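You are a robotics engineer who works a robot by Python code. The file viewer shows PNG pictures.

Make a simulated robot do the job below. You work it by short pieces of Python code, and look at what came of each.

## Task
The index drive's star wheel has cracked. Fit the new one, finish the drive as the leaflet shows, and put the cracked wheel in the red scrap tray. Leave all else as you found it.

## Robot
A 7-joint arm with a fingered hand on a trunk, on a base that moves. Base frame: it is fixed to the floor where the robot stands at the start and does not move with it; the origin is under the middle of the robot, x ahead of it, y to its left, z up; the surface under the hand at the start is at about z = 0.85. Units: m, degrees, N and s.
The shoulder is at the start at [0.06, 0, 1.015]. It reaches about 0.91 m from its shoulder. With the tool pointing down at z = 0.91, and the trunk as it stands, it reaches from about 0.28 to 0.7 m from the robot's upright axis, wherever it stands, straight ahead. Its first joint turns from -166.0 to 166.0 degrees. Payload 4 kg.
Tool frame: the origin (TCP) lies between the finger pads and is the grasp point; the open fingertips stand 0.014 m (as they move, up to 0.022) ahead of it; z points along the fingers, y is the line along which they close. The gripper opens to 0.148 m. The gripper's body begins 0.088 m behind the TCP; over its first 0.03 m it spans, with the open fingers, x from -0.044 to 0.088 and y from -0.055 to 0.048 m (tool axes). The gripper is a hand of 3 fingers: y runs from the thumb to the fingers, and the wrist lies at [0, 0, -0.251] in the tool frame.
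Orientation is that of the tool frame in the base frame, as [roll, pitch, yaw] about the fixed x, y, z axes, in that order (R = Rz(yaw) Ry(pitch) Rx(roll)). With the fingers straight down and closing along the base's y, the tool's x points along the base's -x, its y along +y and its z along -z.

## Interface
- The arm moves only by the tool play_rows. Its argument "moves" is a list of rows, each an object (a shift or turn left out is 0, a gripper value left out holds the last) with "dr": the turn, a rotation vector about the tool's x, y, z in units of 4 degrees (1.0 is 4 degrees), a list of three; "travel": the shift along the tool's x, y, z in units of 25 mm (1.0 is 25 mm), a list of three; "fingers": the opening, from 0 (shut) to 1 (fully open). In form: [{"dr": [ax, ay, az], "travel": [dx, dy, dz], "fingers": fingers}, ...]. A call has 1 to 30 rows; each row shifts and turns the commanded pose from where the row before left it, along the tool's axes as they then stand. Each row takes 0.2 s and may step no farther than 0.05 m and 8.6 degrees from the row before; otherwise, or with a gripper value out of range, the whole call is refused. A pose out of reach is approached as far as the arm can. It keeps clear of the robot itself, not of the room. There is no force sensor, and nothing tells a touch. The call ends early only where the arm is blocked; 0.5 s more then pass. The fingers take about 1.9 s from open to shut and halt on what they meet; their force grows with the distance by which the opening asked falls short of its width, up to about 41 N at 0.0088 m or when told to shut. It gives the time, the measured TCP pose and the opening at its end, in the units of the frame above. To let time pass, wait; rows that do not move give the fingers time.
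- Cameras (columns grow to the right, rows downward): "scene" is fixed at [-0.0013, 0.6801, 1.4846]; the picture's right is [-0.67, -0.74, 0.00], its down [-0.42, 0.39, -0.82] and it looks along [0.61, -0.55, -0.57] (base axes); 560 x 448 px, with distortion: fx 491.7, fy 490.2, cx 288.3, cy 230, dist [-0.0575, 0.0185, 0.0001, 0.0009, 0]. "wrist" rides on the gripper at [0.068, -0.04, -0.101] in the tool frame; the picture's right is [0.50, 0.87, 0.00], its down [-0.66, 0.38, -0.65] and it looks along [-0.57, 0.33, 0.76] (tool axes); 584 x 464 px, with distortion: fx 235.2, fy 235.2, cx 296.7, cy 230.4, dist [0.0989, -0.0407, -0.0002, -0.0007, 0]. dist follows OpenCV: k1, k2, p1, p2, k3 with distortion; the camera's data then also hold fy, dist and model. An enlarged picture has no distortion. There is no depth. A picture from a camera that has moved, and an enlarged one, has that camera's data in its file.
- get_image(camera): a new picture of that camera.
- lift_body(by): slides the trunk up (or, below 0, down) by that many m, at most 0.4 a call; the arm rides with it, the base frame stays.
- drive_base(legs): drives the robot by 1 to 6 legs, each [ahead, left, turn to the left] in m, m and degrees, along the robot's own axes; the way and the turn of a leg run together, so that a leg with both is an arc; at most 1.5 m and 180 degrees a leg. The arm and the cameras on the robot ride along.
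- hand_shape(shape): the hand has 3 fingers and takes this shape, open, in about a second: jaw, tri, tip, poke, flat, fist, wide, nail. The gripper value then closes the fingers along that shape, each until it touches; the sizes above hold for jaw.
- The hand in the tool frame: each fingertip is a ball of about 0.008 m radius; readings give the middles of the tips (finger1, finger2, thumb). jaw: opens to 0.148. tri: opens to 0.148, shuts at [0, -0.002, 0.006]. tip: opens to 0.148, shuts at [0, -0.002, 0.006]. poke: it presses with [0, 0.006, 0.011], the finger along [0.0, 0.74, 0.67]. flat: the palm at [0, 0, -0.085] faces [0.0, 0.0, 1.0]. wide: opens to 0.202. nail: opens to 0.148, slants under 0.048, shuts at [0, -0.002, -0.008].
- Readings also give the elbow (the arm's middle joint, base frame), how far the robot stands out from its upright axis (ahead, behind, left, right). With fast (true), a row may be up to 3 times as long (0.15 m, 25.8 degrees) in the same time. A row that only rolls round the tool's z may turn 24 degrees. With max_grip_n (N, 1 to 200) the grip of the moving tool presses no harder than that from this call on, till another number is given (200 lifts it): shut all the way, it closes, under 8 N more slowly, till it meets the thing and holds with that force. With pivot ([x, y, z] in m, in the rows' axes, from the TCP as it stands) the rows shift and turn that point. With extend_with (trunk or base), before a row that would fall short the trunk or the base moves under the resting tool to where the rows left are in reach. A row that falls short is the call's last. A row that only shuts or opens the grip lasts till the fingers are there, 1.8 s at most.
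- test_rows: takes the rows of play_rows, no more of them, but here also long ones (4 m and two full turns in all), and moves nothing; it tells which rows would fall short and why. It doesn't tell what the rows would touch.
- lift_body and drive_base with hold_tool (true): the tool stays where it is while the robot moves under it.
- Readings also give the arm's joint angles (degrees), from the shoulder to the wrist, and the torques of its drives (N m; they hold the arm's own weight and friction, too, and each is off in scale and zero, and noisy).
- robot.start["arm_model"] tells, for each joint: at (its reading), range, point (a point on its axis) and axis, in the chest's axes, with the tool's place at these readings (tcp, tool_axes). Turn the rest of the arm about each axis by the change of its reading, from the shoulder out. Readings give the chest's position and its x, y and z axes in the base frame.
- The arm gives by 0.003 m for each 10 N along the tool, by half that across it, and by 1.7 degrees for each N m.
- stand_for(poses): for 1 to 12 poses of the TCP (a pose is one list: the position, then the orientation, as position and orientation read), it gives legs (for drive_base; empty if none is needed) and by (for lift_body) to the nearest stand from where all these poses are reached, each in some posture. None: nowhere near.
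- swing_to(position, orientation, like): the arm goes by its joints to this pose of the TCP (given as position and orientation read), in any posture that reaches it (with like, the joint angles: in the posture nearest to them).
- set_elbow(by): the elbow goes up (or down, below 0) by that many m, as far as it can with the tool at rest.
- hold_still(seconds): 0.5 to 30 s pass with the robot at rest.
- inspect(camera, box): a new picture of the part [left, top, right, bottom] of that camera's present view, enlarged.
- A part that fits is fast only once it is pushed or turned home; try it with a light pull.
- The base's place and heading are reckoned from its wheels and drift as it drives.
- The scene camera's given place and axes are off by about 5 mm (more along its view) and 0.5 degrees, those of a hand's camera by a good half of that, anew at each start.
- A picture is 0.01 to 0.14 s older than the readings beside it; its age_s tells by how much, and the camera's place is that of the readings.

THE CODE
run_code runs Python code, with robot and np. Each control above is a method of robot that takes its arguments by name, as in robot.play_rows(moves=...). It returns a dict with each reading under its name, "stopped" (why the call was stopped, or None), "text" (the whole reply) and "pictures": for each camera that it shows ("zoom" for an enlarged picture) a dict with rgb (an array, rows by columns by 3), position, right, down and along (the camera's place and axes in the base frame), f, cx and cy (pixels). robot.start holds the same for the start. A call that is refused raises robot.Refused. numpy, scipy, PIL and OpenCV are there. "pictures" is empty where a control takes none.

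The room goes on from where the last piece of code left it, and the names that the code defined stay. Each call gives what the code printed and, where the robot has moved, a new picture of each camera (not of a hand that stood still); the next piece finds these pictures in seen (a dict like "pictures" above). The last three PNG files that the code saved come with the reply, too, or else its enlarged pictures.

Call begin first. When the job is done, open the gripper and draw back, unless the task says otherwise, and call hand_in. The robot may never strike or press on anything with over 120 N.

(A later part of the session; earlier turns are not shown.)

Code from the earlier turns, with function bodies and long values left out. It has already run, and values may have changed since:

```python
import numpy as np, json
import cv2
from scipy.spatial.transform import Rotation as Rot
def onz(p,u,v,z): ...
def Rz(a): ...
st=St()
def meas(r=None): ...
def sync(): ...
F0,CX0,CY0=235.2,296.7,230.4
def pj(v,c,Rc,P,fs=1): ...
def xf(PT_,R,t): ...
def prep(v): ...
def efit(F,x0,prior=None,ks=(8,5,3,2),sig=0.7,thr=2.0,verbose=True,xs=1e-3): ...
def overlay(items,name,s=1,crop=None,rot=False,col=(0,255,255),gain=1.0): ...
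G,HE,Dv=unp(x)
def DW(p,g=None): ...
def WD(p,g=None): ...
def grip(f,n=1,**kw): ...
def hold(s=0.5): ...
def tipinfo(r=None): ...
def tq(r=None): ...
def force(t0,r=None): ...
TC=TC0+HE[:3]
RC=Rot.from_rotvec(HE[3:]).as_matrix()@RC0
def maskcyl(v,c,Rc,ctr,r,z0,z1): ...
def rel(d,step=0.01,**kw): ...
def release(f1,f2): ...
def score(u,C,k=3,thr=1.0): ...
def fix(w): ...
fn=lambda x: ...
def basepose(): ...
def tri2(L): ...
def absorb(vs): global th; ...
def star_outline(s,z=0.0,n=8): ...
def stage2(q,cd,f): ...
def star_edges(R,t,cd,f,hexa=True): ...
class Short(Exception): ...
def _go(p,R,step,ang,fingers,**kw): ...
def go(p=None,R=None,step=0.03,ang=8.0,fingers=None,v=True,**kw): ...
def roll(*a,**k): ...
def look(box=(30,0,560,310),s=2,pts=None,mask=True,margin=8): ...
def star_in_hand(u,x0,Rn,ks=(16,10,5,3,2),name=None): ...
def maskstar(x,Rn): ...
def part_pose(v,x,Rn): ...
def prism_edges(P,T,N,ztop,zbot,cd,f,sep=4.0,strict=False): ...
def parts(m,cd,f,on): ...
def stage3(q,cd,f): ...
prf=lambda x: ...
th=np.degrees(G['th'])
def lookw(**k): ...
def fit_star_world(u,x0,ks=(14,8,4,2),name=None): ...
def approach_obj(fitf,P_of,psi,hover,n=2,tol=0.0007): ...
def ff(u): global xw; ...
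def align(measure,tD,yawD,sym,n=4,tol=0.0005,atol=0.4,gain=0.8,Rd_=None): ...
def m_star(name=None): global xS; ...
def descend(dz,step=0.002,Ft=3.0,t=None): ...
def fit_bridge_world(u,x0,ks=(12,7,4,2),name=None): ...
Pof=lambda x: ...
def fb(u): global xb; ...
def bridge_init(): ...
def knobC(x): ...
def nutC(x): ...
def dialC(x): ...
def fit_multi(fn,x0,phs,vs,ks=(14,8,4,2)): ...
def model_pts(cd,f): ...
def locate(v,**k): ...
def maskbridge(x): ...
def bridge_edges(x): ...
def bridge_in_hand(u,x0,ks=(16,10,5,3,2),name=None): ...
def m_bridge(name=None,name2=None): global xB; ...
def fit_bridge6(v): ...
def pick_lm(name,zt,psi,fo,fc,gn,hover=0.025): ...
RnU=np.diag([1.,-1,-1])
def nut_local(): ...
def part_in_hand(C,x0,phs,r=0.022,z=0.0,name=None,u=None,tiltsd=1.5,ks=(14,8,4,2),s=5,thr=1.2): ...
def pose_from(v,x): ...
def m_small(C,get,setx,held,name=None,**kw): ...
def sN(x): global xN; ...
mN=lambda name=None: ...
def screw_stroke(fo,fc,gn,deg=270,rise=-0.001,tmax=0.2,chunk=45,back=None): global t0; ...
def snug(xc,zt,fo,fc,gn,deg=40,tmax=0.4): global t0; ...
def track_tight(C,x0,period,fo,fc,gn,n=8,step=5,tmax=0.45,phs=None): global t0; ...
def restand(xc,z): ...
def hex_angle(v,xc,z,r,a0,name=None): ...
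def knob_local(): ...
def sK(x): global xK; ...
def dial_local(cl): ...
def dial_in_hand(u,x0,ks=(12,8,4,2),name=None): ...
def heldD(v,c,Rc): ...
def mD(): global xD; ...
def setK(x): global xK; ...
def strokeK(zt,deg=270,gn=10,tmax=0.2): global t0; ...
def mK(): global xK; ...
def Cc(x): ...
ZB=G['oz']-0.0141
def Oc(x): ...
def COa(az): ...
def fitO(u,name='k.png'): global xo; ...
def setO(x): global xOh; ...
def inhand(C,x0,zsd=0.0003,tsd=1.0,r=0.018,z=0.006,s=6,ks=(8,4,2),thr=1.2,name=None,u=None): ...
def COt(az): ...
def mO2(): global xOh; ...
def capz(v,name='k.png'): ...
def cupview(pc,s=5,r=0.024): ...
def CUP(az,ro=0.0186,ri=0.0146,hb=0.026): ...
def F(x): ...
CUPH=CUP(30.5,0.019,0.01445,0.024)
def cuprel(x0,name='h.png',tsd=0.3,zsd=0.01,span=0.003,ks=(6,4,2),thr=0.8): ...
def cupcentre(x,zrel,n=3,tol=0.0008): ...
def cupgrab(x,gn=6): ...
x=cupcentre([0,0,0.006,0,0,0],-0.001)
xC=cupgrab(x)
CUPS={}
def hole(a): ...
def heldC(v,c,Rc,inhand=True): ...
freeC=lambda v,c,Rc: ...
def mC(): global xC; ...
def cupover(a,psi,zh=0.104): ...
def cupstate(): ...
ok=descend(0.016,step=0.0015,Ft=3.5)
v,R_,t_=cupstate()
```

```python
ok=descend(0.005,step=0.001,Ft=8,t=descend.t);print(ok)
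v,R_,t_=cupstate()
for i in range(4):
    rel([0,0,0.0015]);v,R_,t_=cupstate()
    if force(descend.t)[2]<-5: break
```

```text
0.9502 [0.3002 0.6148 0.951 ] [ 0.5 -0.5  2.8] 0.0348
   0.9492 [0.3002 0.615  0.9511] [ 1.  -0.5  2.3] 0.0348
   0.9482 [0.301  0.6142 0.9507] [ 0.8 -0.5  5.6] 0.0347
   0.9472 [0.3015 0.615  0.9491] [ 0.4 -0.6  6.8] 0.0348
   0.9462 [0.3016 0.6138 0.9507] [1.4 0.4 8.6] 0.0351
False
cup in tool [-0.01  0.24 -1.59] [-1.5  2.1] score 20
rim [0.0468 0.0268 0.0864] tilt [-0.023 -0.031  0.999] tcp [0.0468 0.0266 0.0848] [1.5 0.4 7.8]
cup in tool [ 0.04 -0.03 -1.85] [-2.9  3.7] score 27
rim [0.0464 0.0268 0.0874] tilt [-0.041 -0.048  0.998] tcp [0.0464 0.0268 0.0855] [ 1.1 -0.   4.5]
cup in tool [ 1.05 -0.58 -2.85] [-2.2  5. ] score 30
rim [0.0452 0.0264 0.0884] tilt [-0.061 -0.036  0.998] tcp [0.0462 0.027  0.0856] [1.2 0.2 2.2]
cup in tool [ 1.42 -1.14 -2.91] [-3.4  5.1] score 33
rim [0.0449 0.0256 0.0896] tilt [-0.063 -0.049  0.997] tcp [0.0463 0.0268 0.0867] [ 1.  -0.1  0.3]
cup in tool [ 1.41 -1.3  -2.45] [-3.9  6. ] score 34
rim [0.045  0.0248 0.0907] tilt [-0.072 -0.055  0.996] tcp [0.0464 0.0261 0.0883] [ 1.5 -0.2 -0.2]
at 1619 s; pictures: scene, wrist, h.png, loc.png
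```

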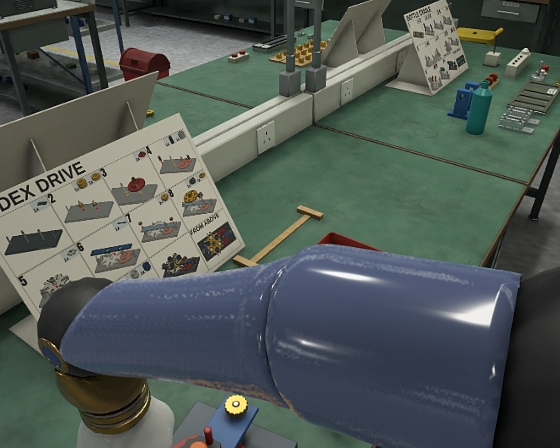

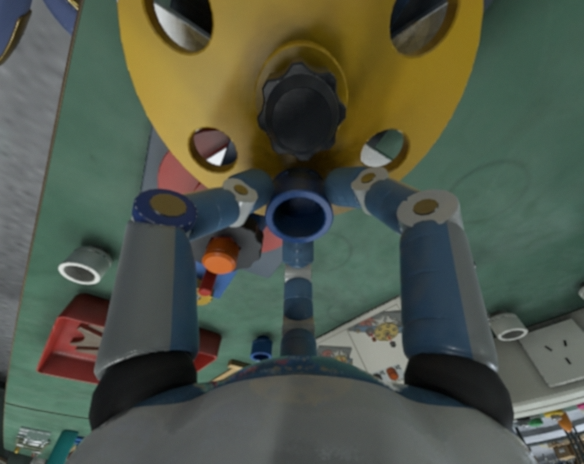

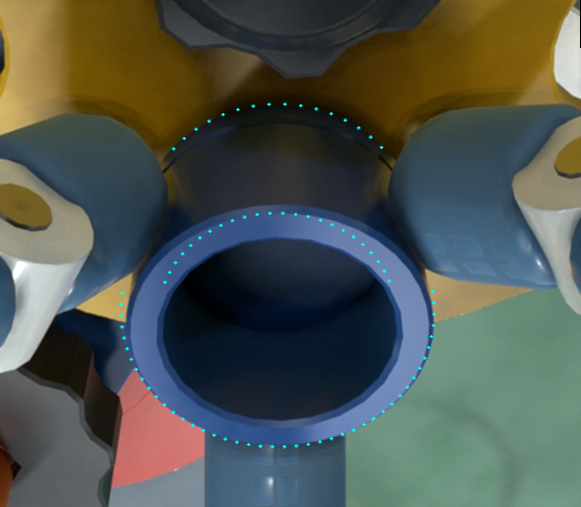

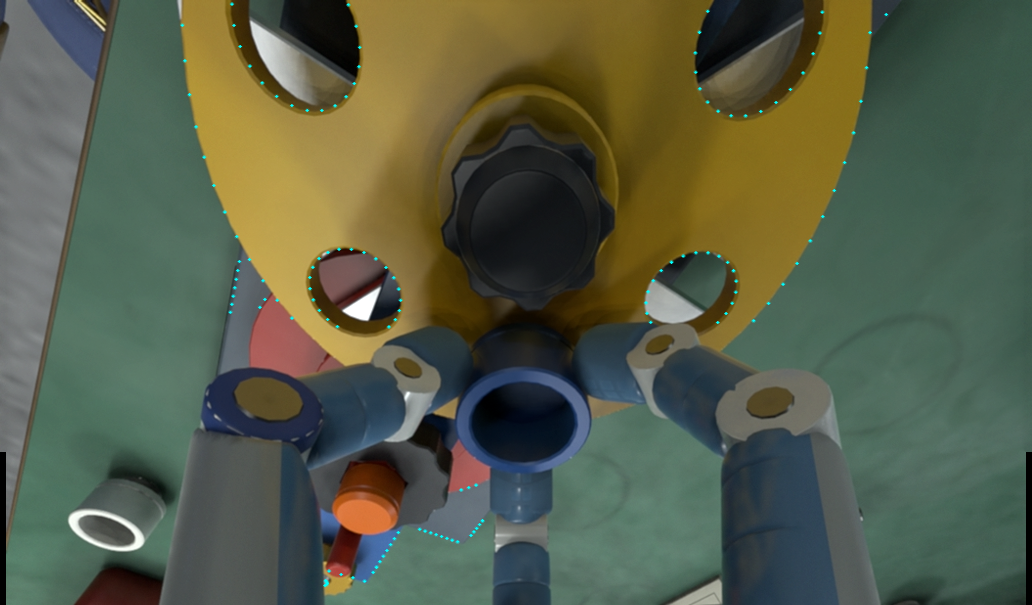

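```python
def mC():
    global xC
    xC=cuprel(np.r_[0,0,zC,0,0,0],tsd=1.5,zsd=0.0007,span=0.002,name='h.png');v=locate(look(),held=heldC,pr=False,name='loc.png');x0=xC.copy();x0[3:5]*=0.7
    R_,t_=pose_from(v,x0);return v,R_,t_
zC=-0.0013
cupstate()
for i in range(3):
    rel([0,0,0.0012]);v,R_,t_=cupstate();print(meas()[0])
    if force(descend.t)[2]<-4: break
```

```text
cup in tool [-0.82  0.38 -1.64] [ 1.1 -0.3] score 55
rim [0.0472 0.0265 0.0899] tilt [0.004 0.005 1.   ] tcp [0.0464 0.0261 0.0883] [ 1.4 -0.2  0. ]
cup in tool [-0.74  0.33 -1.59] [ 1.3 -0.2] score 55
rim [0.0473 0.0267 0.0908] tilt [0.006 0.009 1.   ] tcp [0.0465 0.0264 0.0892] [ 0.9 -0.2 -0.2]
[0.3003 0.6162 0.9538]
cup in tool [-0.76  0.34 -1.62] [ 1.4 -0.6] score 58
rim [0.0474 0.0269 0.0914] tilt [0.011 0.01  1.   ] tcp [0.0466 0.0265 0.0898] [ 0.8 -0.4 -1. ]
[0.3004 0.6149 0.954 ]
cup in tool [-0.75  0.35 -1.57] [ 1.3 -0.7] score 56
rim [0.0478 0.0263 0.093 ] tilt [0.011 0.01  1.   ] tcp [0.047  0.026  0.0914] [ 1.2 -0.1 -1. ]
[0.2994 0.6152 0.9546]
at 1622 s; pictures: scene, wrist, h.png, loc.png
```

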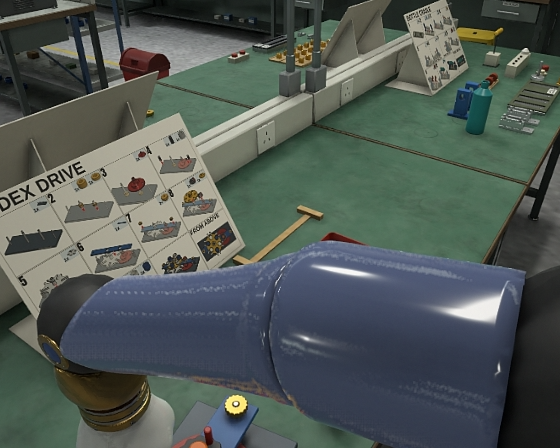

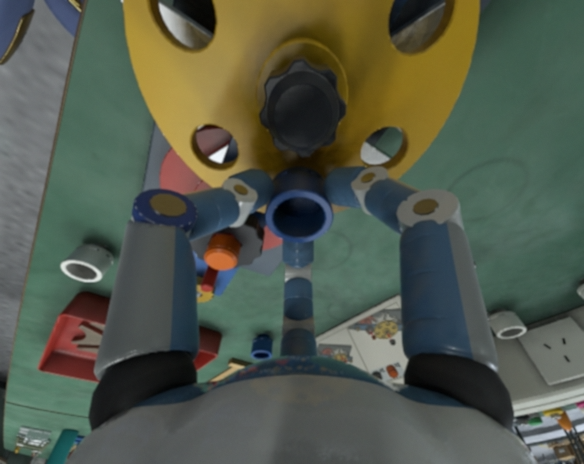

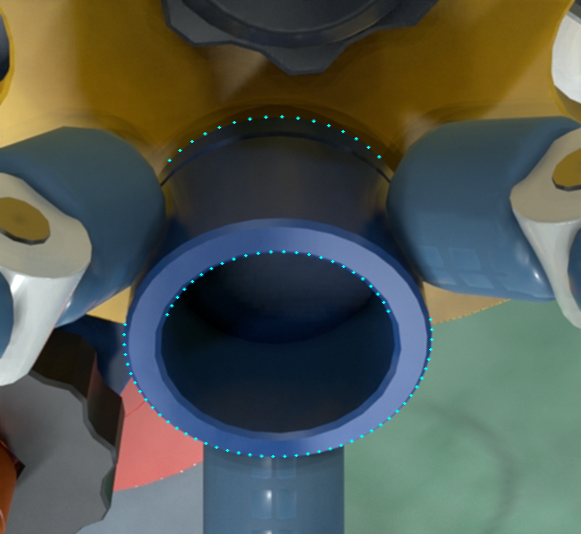

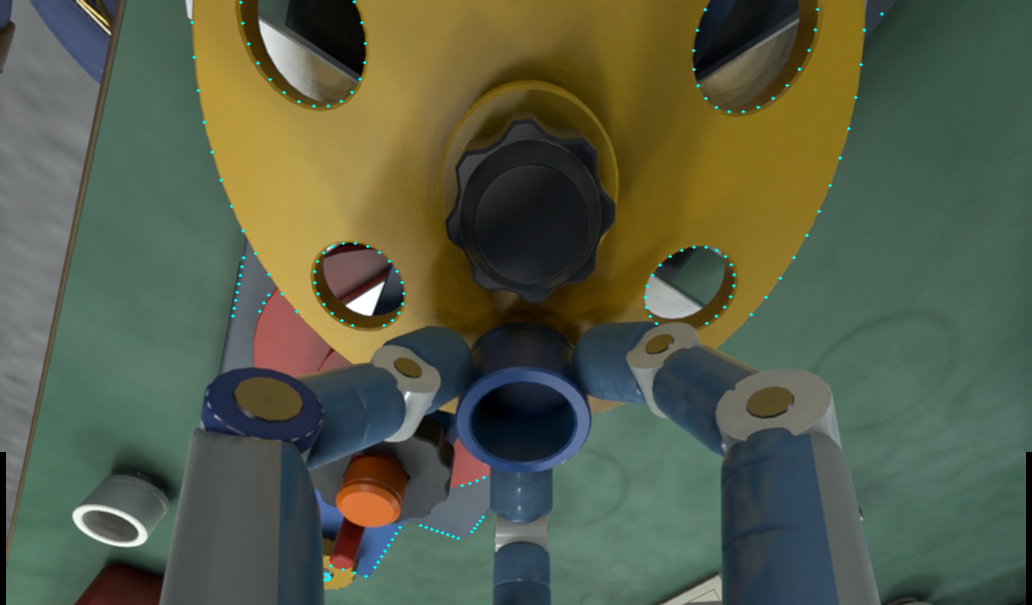

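```python
rel(Rz(th)@[-0.0005,0,0])
ok=descend(0.008,step=0.001,Ft=2.5);cupstate()
def cupfree(a,col):
    rel([0,0,0.001]);release(0.27,0.32);CUPS[a]=col
    go(st.p+[0,0,0.008],step=0.004,v=False);hold()
    x=cuprel([0,0,0.007,0,0,0],tsd=3,span=0.003);v=locate(look(),held=freeC,pr=False,name='loc.png');R_,t_=pose_from(v,x)
    print('free rim',WD(t_),'tilt',np.round(R_[:,2]@Rz(th),3),'hole',hole(a),'ah',np.degrees(G['ah']))
    go(st.p+[0,0,0.02],step=0.007,v=False);go([st.p[0],st.p[1],1.015],step=0.02,v=False)
cupfree(30,'blue')
```

```text
0.9539 [0.3001 0.6162 0.9542] [ 1.5 -0.7 -0.9] 0.0341
   0.9529 [0.3001 0.6163 0.9541] [-0.2 -0.9  0.3] 0.0342
   0.9519 [0.3005 0.6158 0.9541] [-0.8 -0.9  0.5] 0.0342
   0.9509 [0.3011 0.6157 0.9523] [-0.5 -1.1  1. ] 0.0342
   0.9499 [0.3012 0.6154 0.9518] [-0.1 -1.   1.5] 0.0342
   0.9489 [0.3007 0.6155 0.9511] [-0.5 -0.7  2.7] 0.0336
cup in tool [-1.21  0.49 -1.99] [ 1.7 -1.4] score 59
rim [0.0472 0.0274 0.0881] tilt [0.017 0.013 1.   ] tcp [0.046  0.0269 0.0861] [-0.2 -0.7  2. ]
cup in tool [-0.18  1.06  2.73] [0.7 0.8] score 59
free rim [0.0466 0.0275 0.0905] tilt [-0.011  0.006  1.   ] hole [0.0466 0.0269] ah -29.97213114848641
at 1632 s; pictures: scene, wrist, h.png, loc.png
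```

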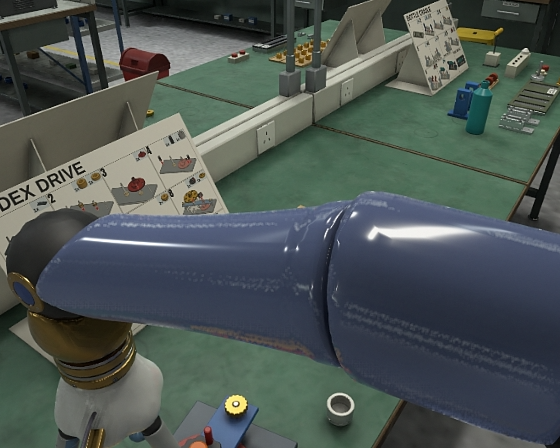

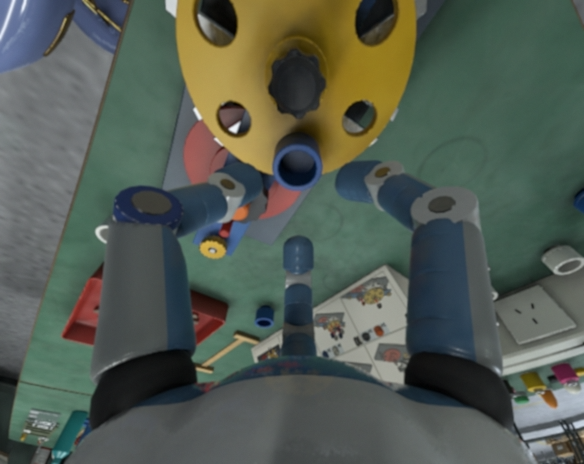

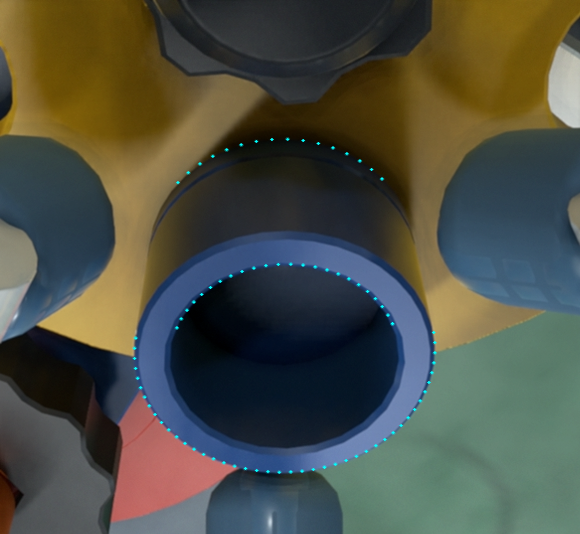

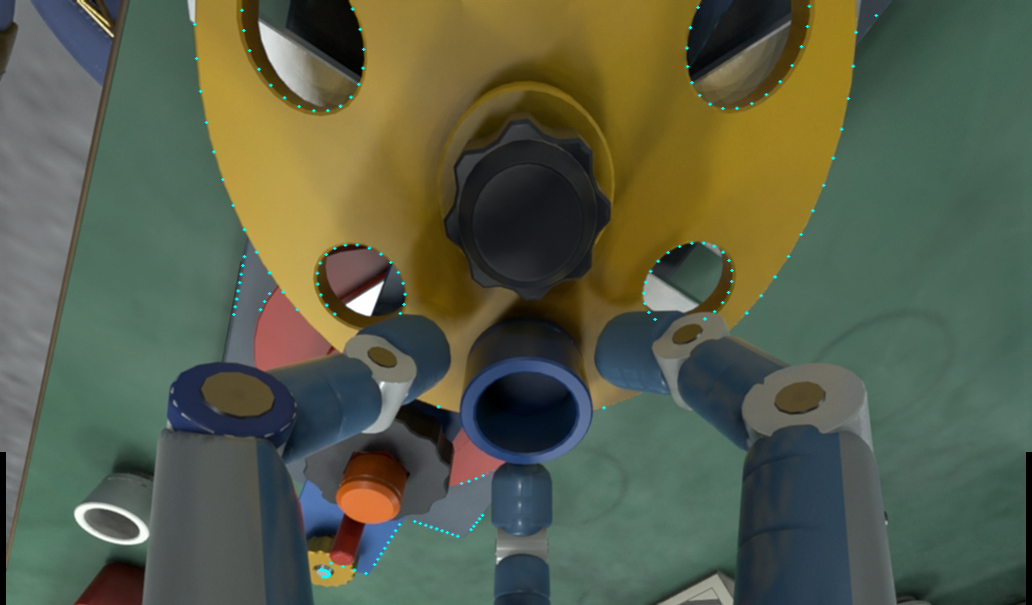

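```python
pc=DW([0.398,0.156,0.018]);print(pc,np.linalg.norm(pc[:2]-basepose()[:2]))
psiC=th+45
go([pc[0],pc[1],1.015],psiC,fingers=0.38);go(pc+[0,0,0.06],step=0.015);hold()
x=cuprel([0,0,0.06,0,0,0],span=0.008);print(st.r['joint angles'])
```

```text
[0.5538 0.339  0.8823] 0.6953142784919457
Traceback (most recent call last):
  File "code153", line 3, in <module>
    go([pc[0],pc[1],1.015],psiC,fingers=0.38);go(pc+[0,0,0.06],step=0.015);hold()
    ~~^^^^^^^^^^^^^^^^^^^^^^^^^^^^^^^^^^^^^^^
  File "code65", line 22, in go
    r=_go(p,R,step,ang,fingers,**kw)
  File "code65", line 9, in _go
    sync(); raise Short(str((short(r),r['stopped'])))
            ^^^^^^^^^^^^^^^^^^^^^^^^^^^^^^^^^^^^^^^^^
Short: (['out of reach, approached as far as the arm can: row 13 (row 13: the arm is stretched; short by 0.022 m and 3.0 degrees)'], None)
at 1636 s; pictures: scene, wrist
```

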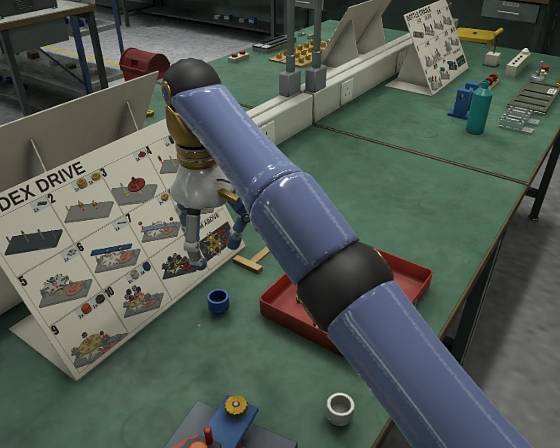

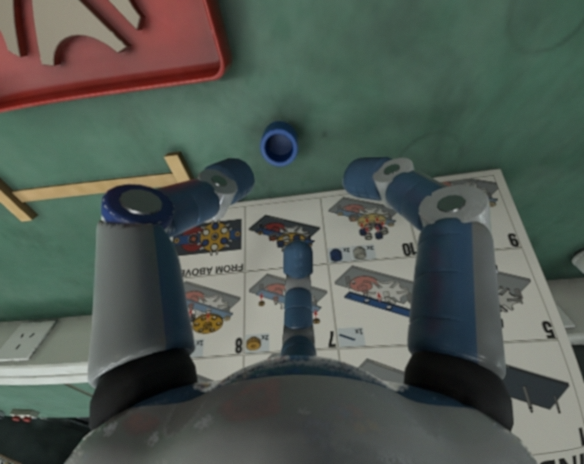

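```python
go(st.p+[-0.06,0.01,-0.01],psiC,step=0.02)
print({k:v_ for k,v_ in st.r.items() if k not in('pictures','text')})
print(robot.start['text'][:2500])
```

```text
t 1636.8 p [0.4795 0.3663 1.005 ] psi -22.6 z [-0.0042  0.0036 -1.    ] err mm [2.2 0.9 0.6] w 0.0561 stop None
{'stopped': None, 'time': 1636.8, 'position': [0.4795, 0.3663, 1.005], 'orientation': [179.9, -0.3, 157.4], 'grip_width': 0.0561, 'shape': 'jaw', 'fingertips': [[0.0309, 0.0179, 0.0065], [-0.0304, 0.0192, 0.0062], [-0.0005, -0.0363, 0.0055]], 'joint angles': [-13.2, 40.4, -34.6, 60.5, 21.9, 85.0, -85.1], 'joint torques': [0.35, -15.26, -2.01, -6.13, 0.06, 0.04, 0.04], 'elbow': [0.1652, 0.4503, 1.2553], "joints allow a turn about the tool's z of": [270.0, -100.0], 'trunk travel left (down, up)': [-0.45, 0.14], 'robot x, y, heading': [-0.1371, 0.4173, -0.9], 'stands out': [0.688, 0.339, 0.316, 0.289], 'chest position': [-0.1345, 0.4203, 1.0149], 'chest axes': [[0.9998, -0.0185, -0.0002], [0.0185, 0.9998, -0.0001], [0.0003, 0.0, 1.0]]}
time: 0.0
position: [0.3778, -0.0146, 1.0624]
orientation: [-179.9, -0.1, -180.0]
grip_width: 0.1478
shape: jaw
fingertips: [[0.071, 0.041, 0.0071], [-0.0705, 0.0411, 0.006], [-0.0007, -0.082, 0.0061]]
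joint angles: [9.4, -7.0, 6.2, 110.4, 0.8, 76.6, -93.5]
joint torques: [-0.01, -5.27, 0.18, -6.53, 0.08, -0.04, 0.0]
elbow: [0.0563, 0.0046, 1.3519]
trunk travel left (down, up): [-0.45, 0.14]
robot x, y, heading: [-0.0028, 0.0004, -0.2]
stands out: [0.461, 0.285, 0.316, 0.261]
chest position: [-0.0001, 0.0007, 1.0143]
chest axes: [[1.0, 0.0, 0.0], [0.0, 1.0, -0.0001], [0.0, 0.0001, 1.0]]
at 1637 s; pictures: scene, wrist
```

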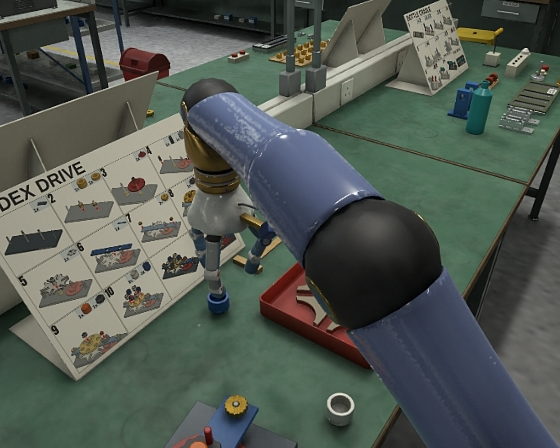

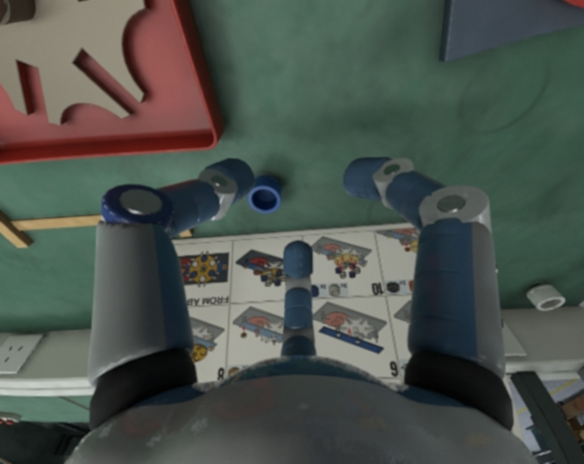

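```python
r=robot.lift_body(by=0.12,hold_tool=True);st.r=r;print(r['stopped'],r['chest position'],r['position'],r['joint angles']);hold();sync()
go([st.p[0],st.p[1],0.96],psiC,step=0.015,v=False);go(pc+[0,0,0.06],psiC,step=0.015);hold()
x=cuprel([0,0,0.06,0,0,0],span=0.008);print(st.r['joint angles'],st.r['elbow'])
```

```text
None [-0.1335, 0.4216, 1.1351] [0.4797, 0.3651, 1.0049] [-14.6, 45.4, -33.0, 74.4, 25.0, 67.5, -88.5]
t 1642.6 p [0.5548 0.3411 0.9433] psi -22.6 z [-0.0009  0.0023 -1.    ] err mm [1.  2.2 0.9] w 0.0561 stop None
cup in tool [-2.49 -3.09 60.31] [ 0.2 -0.1] score 82
[-4.3, 64.6, -28.3, 46.2, 26.7, 73.8, -85.1] [0.2427, 0.418, 1.2522]
at 1643 s; pictures: scene, wrist, h.png
```

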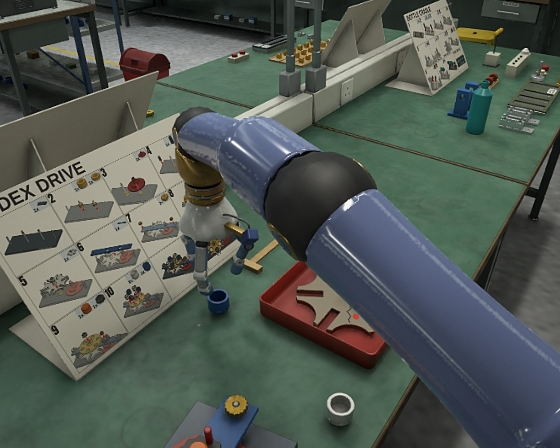

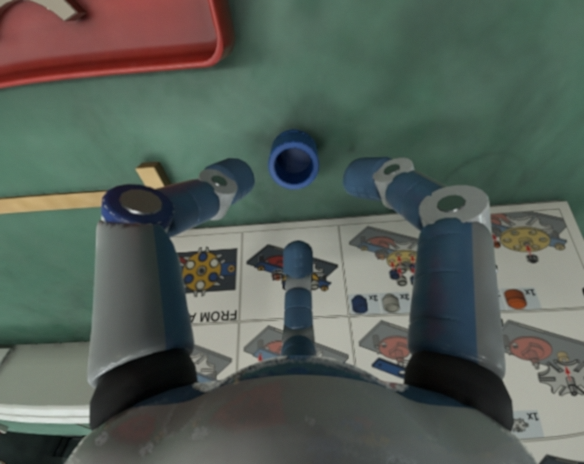

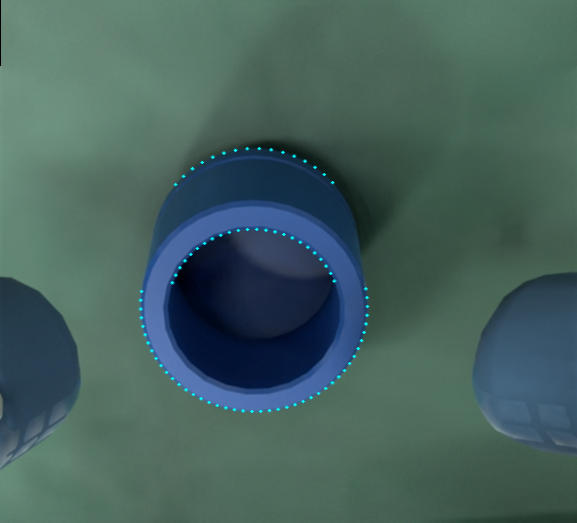

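```python
w=fix(seen['wrist']);c0=meas()[0]+meas()[1]@x[:3]
for nm,(a,b,z) in dict(tray1=(225,58,0.88),tray2=(150,74,0.88),rest=(160,163,0.865),leaf=(350,218,0.85)).items():
    q=onz(w,a,b,z);print(nm,q,np.linalg.norm(q[:2]-c0[:2]))
def cuppick(x):
    e=x[:3]-[0,0,0.024];rel(st.R@(e*[1,1,0]),step=0.006);rel(st.R@(e*[0,0,1]),step=0.01)
    x=cupcentre([0,0,0.024,0,0,0],0.024,n=1,tol=0.002)
    rel([0,0,-(x[2]-0.003)],step=0.007)
    x=cupcentre([0,0,0.002,0,0,0],-0.001)
    return cupgrab(x)
xC=cuppick(x);zC=xC[2]
```

```text
tray1 [0.4965 0.2911 0.88  ] 0.07561978905340579
tray2 [0.5103 0.2481 0.88  ] 0.10051985275294618
rest [0.5742 0.2312 0.865 ] 0.10779508694497815
leaf [0.62   0.4036 0.85  ] 0.09182829085999149
cup in tool [-0.3  -0.32 23.24] [ 0.3 -0.1] score 81
cup in tool [0.02 0.2  4.06] [ 0.2 -0. ] score 74
cup in tool [-0.35  0.16 -0.98] [0.2 0. ] score 69
w 0.0341 r [25.6 24.  23.7] z [5.1 6.5 6.2] [-0.3 -0.1  0. ]
w 0.0341 r [25.6 24.  23.7] z [5.1 6.5 6.2]
cup in tool [-0.07  0.44 -1.52] [0.9 0.7] score 54
at 1654 s; pictures: scene, wrist, h.png
```

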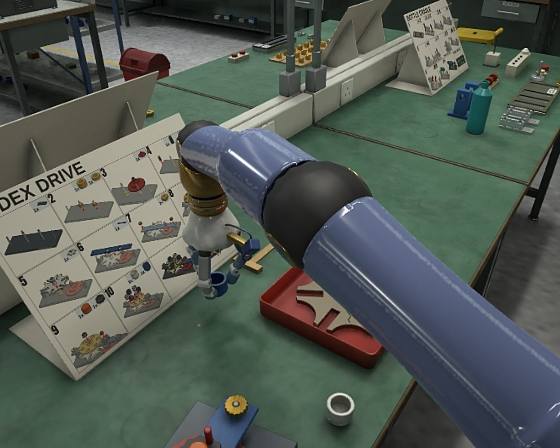

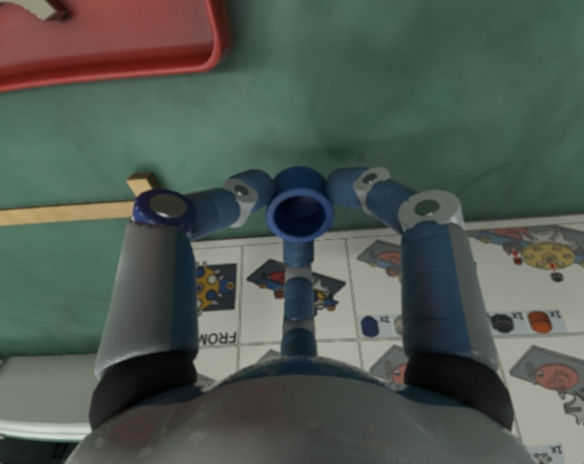

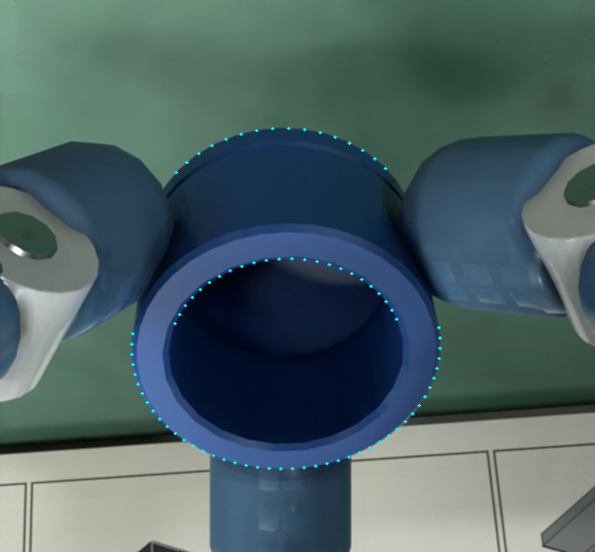

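```python
go(st.p+[-0.03,0.01,0.04],step=0.015,v=False);go(st.p+[-0.06,0.02,0.05],step=0.02,v=False)
# fingers at psi+30+120k ; outward for hole 270 is th+270 -> psi = th+240-120k
v,R_,t_=cupover(270,th+120-120);print(WD(t_),hole(270),np.degrees(G['ah']),v['d'][:3]*1e3,st.r['joint angles'])
```

```text
cup in tool [-0.19 -0.13 -1.75] [-0.2  0.4] score 53
part err mm (drive axes) [ 0.06 -0.61 -3.91] deg [-0.42  0.01 -0.  ]
cup in tool [-0.2  -0.13 -1.72] [-0.2  0.4] score 54
part err mm (drive axes) [-0.14  0.22  0.5 ] deg [-0.41 -0.02  0.  ]
cup in tool [-0.12 -0.09 -1.64] [-0.3  0.3] score 52
part err mm (drive axes) [ 0.24 -0.2  -3.28] deg [-0.5  -0.09  0.  ]
cup in tool [ 0.1  -0.14 -1.89] [0.2 0.2] score 52
part err mm (drive axes) [0.26 0.61 0.08] deg [-0.2  -0.19  0.  ]
cup in tool [ 0.09 -0.14 -1.88] [0.2 0.2] score 52
part err mm (drive axes) [0.24 0.6  0.07] deg [-0.21 -0.18  0.  ]
cup in tool [ 0.08 -0.15 -1.87] [0.1 0.2] score 52
part err mm (drive axes) [0.23 0.62 0.08] deg [-0.25 -0.21  0.  ]
cup in tool [ 0.09 -0.14 -1.88] [0.2 0.2] score 52
part err mm (drive axes) [-0.08  0.4   1.03] deg [-0.19 -0.17  0.  ]
[ 0.0006 -0.0542  0.103 ] [ 0.0008 -0.0538] -29.17950319150586 [ 1.246  -0.3654 -0.2049] [-73.3, 19.1, -40.4, 127.4, 19.6, 39.0, -4.5]
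at 1669 s; pictures: scene, wrist, h.png, loc.png
```

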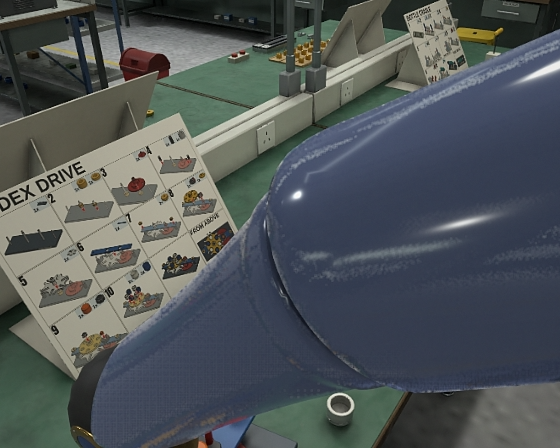

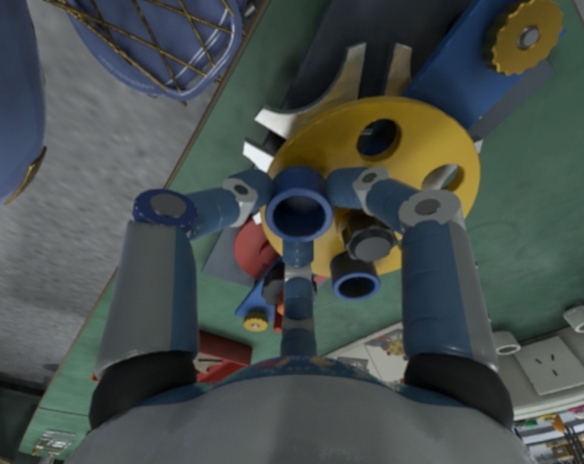

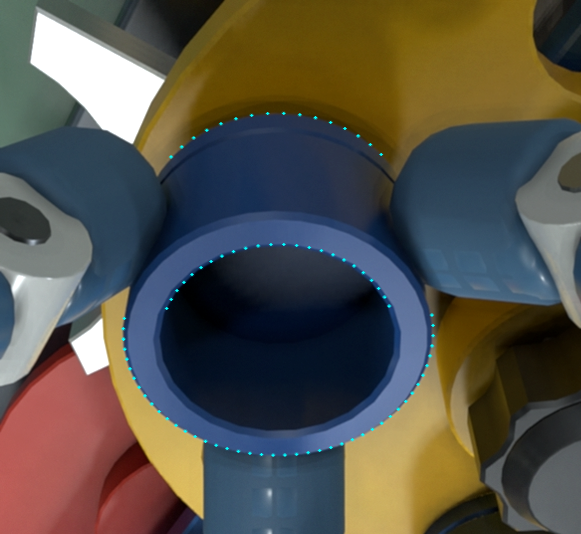

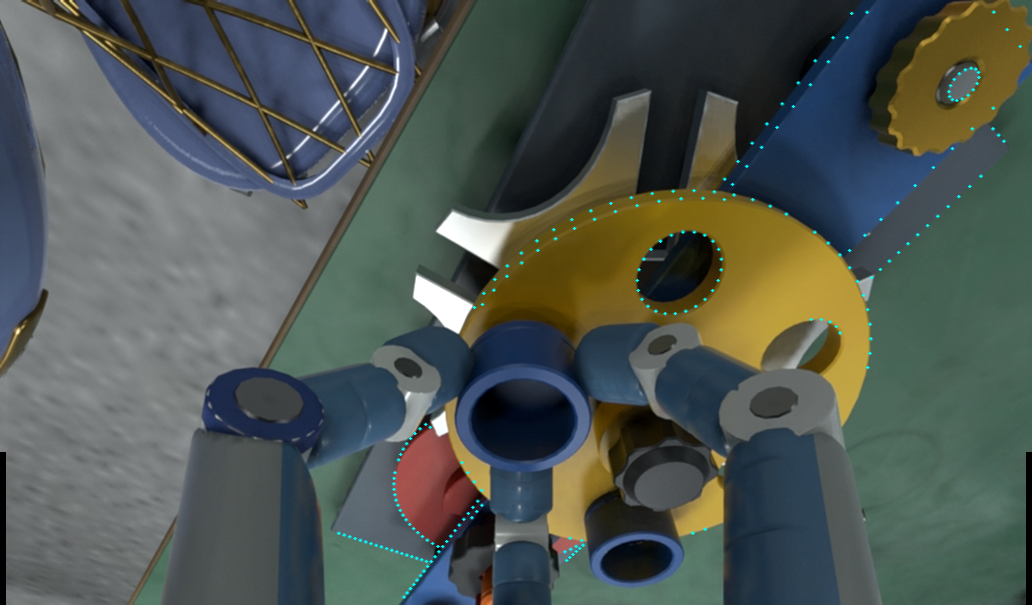

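```python
ok=descend(0.018,step=0.0015,Ft=2.3);print(ok)
v,R_,t_=cupstate()
if WD(t_)[2]<0.0915: cupfree(270,'blue')
```

```text
0.9629 [0.2091 0.6268 0.9626] [ 0.3  0.2 -0.2] 0.0346
   0.9614 [0.2084 0.6266 0.9614] [ 1.5  0.9 -3.5] 0.0346
   0.9599 [0.2087 0.6279 0.9609] [ 1.1  0.5 -2.4] 0.0346
   0.9584 [0.2104 0.6276 0.9589] [-1.2 -0.5  1.7] 0.0347
   0.9569 [0.2094 0.6271 0.9572] [-0.2  0.4 -0.7] 0.0346
   0.9554 [0.2101 0.6272 0.9544] [ 0.1  0.6 -1.4] 0.0346
   0.9539 [0.2094 0.6275 0.9531] [ 1.3  0.9 -3.7] 0.0345
   0.9524 [0.2096 0.6276 0.9509] [ 1.1  1.  -2.6] 0.0346
   0.9509 [0.2084 0.6277 0.9519] [ 0.9  0.8 -1.1] 0.0351
   0.9494 [0.209  0.628  0.9503] [0.9 0.8 1.8] 0.0353
   0.9479 [0.2083 0.6267 0.9507] [1.  0.7 4.6] 0.0352
False
cup in tool [ 0.13 -1.04 -3.14] [-2.5  0.8] score 51
rim [ 0.0006 -0.0549  0.089 ] tilt [-0.006 -0.038  0.999] tcp [ 0.0007 -0.0538  0.0858] [0.8 0.5 4.3]
cup in tool [-3.37  1.23  4.57] [ 0.8 -0.5] score 46
free rim [ 0.0035 -0.0522  0.0875] tilt [0.01  0.007 1.   ] hole [-0.     -0.0538] ah -30.0160930859583
at 1682 s; pictures: scene, wrist, h.png, loc.png
```

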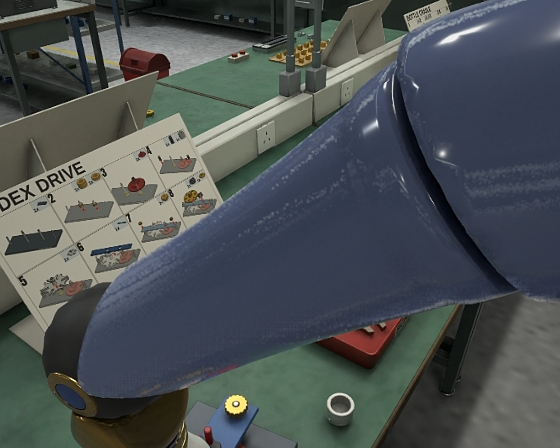

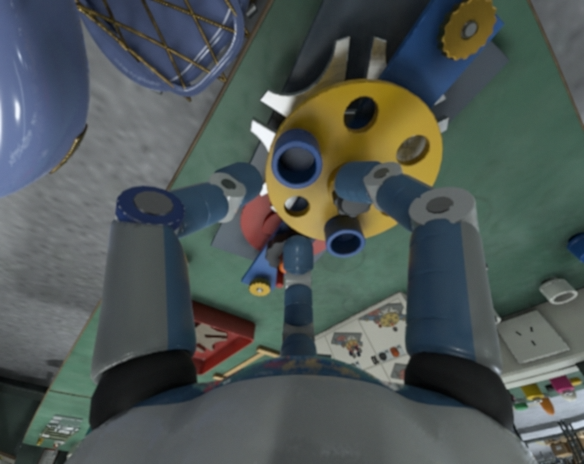

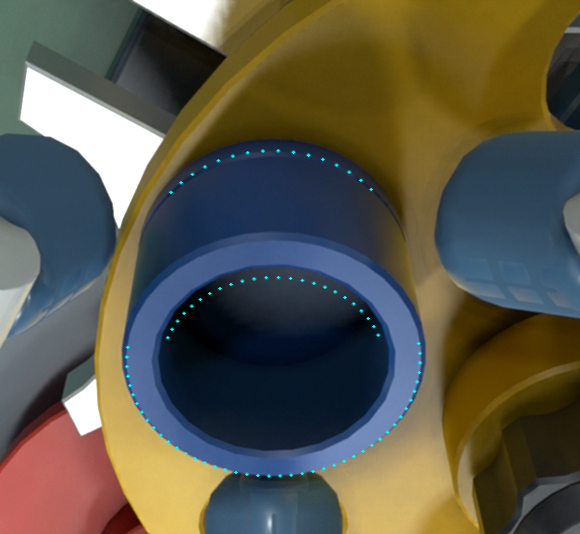

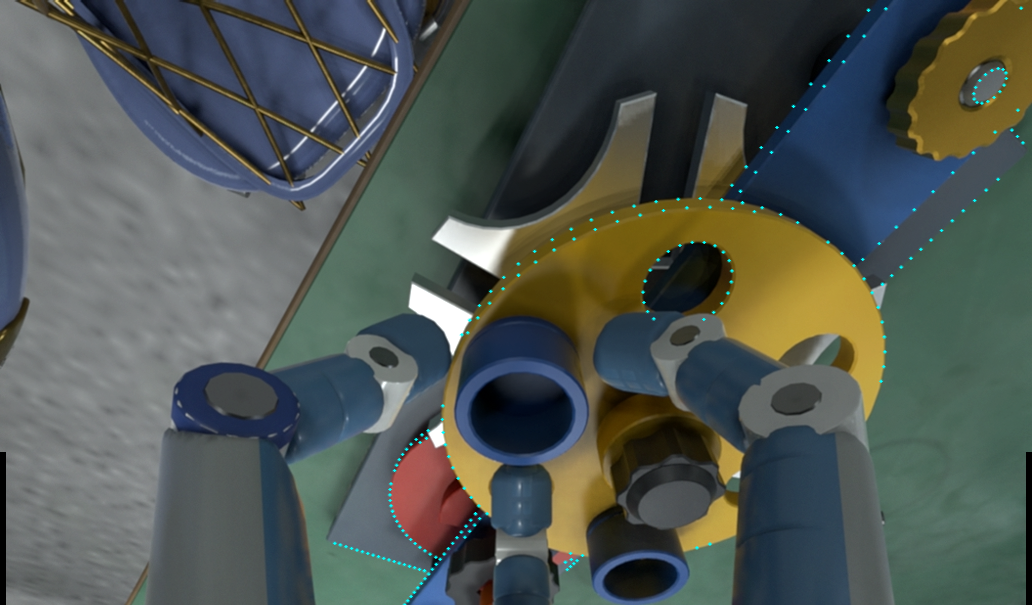

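```python
pc=np.array([0.262,0.335,ZB+0.032]);psiC=-40
go([pc[0],pc[1],1.015],psiC,fingers=0.38,v=False);go(pc+[0,0,0.07],step=0.015);hold()
x=cuprel([0,0,0.07,0,0,0],span=0.014);print(st.r['joint angles'],st.r['elbow'])
```

```text
t 1685.6 p [0.2614 0.3345 0.9539] psi -40.4 z [ 0.0006 -0.0074 -1.    ] err mm [-0.6 -0.6  1.6] w 0.0556 stop None
cup in tool [ 5.07  4.85 71.54] [-0.1 -0.4] score 82
[-29.0, 22.5, -47.4, 128.8, 26.3, 38.3, -88.0] [0.0728, 0.4638, 1.4355]
at 1686 s; pictures: scene, wrist, h.png
```

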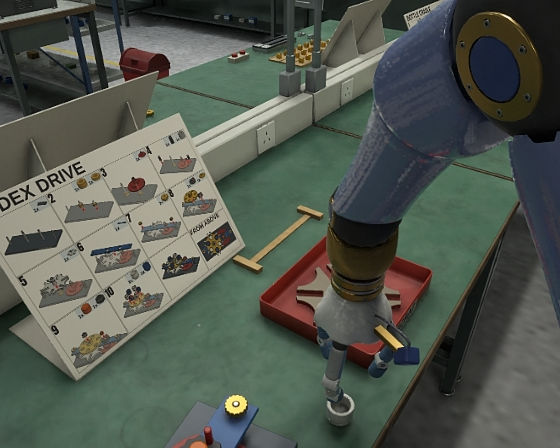

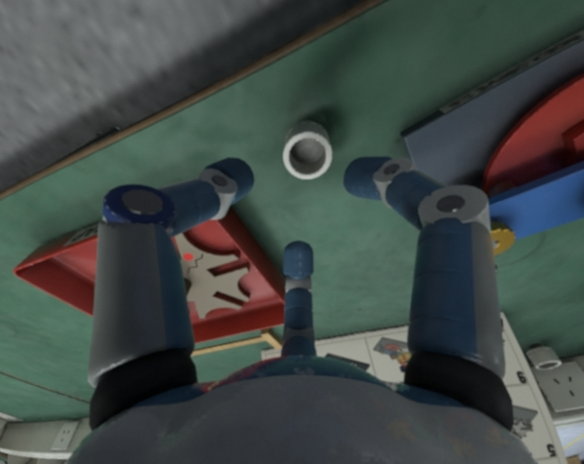

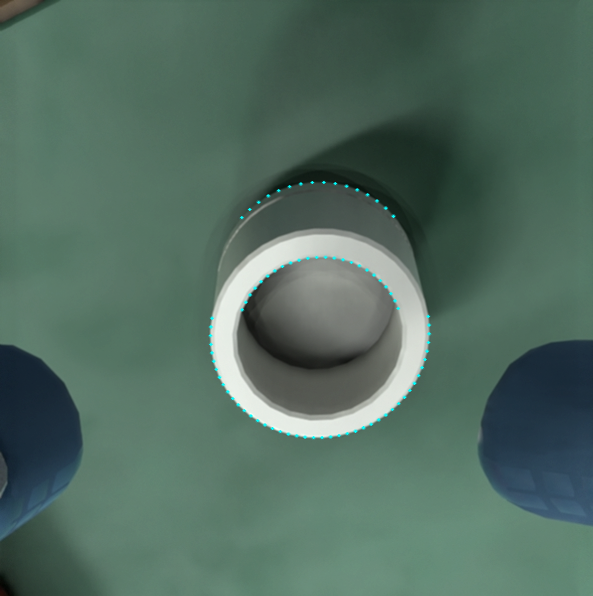

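```python
w=fix(seen['wrist']);c0=meas()[0]+meas()[1]@x[:3]
for nm,(a,b,z) in dict(tray1=(232,208,0.88),plate=(402,135,0.864)).items():
    q=onz(w,a,b,z);print(nm,q,np.linalg.norm(q[:2]-c0[:2]))
def cuppick(x,zrel=0.001):
    e=x[:3]-[0,0,0.024];rel(st.R@(e*[1,1,0]),step=0.006);rel(st.R@(e*[0,0,1]),step=0.01)
    x=cupcentre([0,0,0.024,0,0,0],0.024,n=1,tol=0.002)
    rel([0,0,-(x[2]-zrel-0.004)],step=0.007)
    x=cupcentre([0,0,zrel+0.003,0,0,0],zrel)
    return cupgrab(x)
xC=cuppick(x);zC=xC[2]
```

```text
tray1 [0.2983 0.2675 0.88  ] 0.08236613402501272
plate [0.2653 0.4194 0.864 ] 0.07839958862649173
cup in tool [-1.64  2.11 21.87] [-0.1 -0.3] score 82
cup in tool [ 1.15  0.29 24.53] [-0.1 -0.4] score 82
cup in tool [ 2.07 -0.16  6.4 ] [-0.2 -0.4] score 82
cup in tool [0.59 0.4  0.62] [-0.2 -0.3] score 72
w 0.0344 r [25.4 25.2 23.6] z [6.9 6.  6. ] [-0.2  0.2  0.7]
w 0.0336 r [24.8 25.2 24.5] z [5.1 6.  5.2]
cup in tool [-0.37  0.39  0.53] [-0.1 -0.1] score 54
at 1699 s; pictures: scene, wrist, h.png
```

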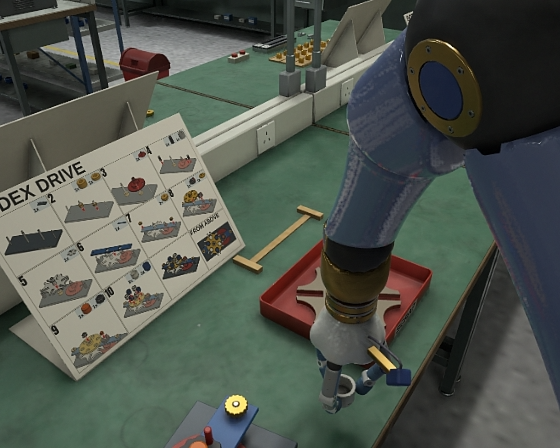

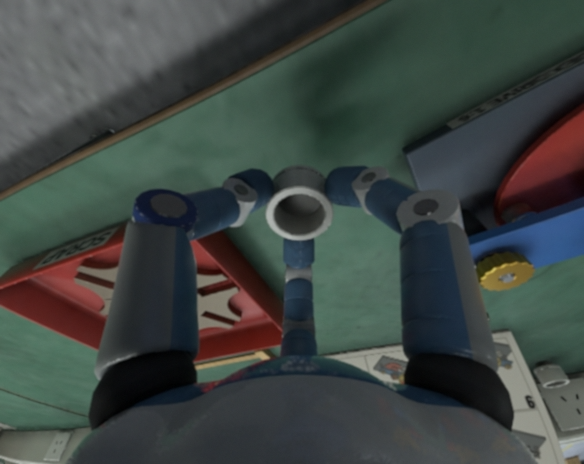

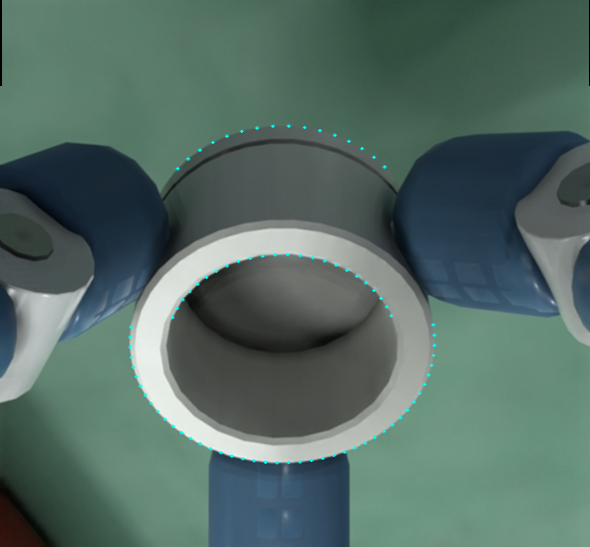

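```python
def cupover(a,psi,zh=0.104,z1=0.138):
    go([st.p[0],st.p[1],max(st.p[2],1.025)],step=0.025,v=False)
    P=DW([*hole(a),0]);go([P[0],P[1],st.p[2]],psi,v=False);go([P[0],P[1],G['oz']+z1+0.003],step=0.01,v=False)
    align(mC,[*hole(a),z1],0,None,n=3,atol=0.8,tol=0.001)
    rel([0,0,zh-z1+0.002],step=0.007)
    return align(mC,[*hole(a),zh],0,None,n=5,atol=0.8,tol=0.0006)
v,R_,t_=cupover(330,th-30);print(WD(t_),hole(330),np.degrees(G['ah']),v['d'][:3]*1e3,v['sd']*1e3,st.r['joint angles'])
```

```text
cup in tool [-0.62  0.02 -0.  ] [-0.4 -0.3] score 58
part err mm (drive axes) [ 0.3  -0.32 -0.37] deg [-0.28  0.24 -0.  ]
cup in tool [-0.59 -0.   -0.04] [-0.4 -0.3] score 59
part err mm (drive axes) [-0.58 -1.88 -3.6 ] deg [-0.26  0.15  0.  ]
cup in tool [-0.57 -0.01 -0.07] [-0.3 -0.3] score 59
part err mm (drive axes) [ 0.52  0.67 -0.37] deg [-0.19  0.09  0.  ]
cup in tool [-0.57 -0.02 -0.07] [-0.3 -0.3] score 59
part err mm (drive axes) [ 0.54  0.66 -0.36] deg [-0.19  0.09  0.  ]
cup in tool [-0.57 -0.01 -0.06] [-0.3 -0.3] score 57
part err mm (drive axes) [-0.01 -0.19 -0.5 ] deg [-0.17  0.1   0.  ]
[ 0.0467 -0.0267  0.1045] [ 0.0467 -0.0268] -29.806947966478024 [-0.1403 -0.1102  0.3317] [0.1174 0.0672 0.1185] [-73.2, 25.5, -51.4, 122.8, 28.5, 44.4, 10.5]
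at 1709 s; pictures: scene, wrist, h.png, loc.png
```

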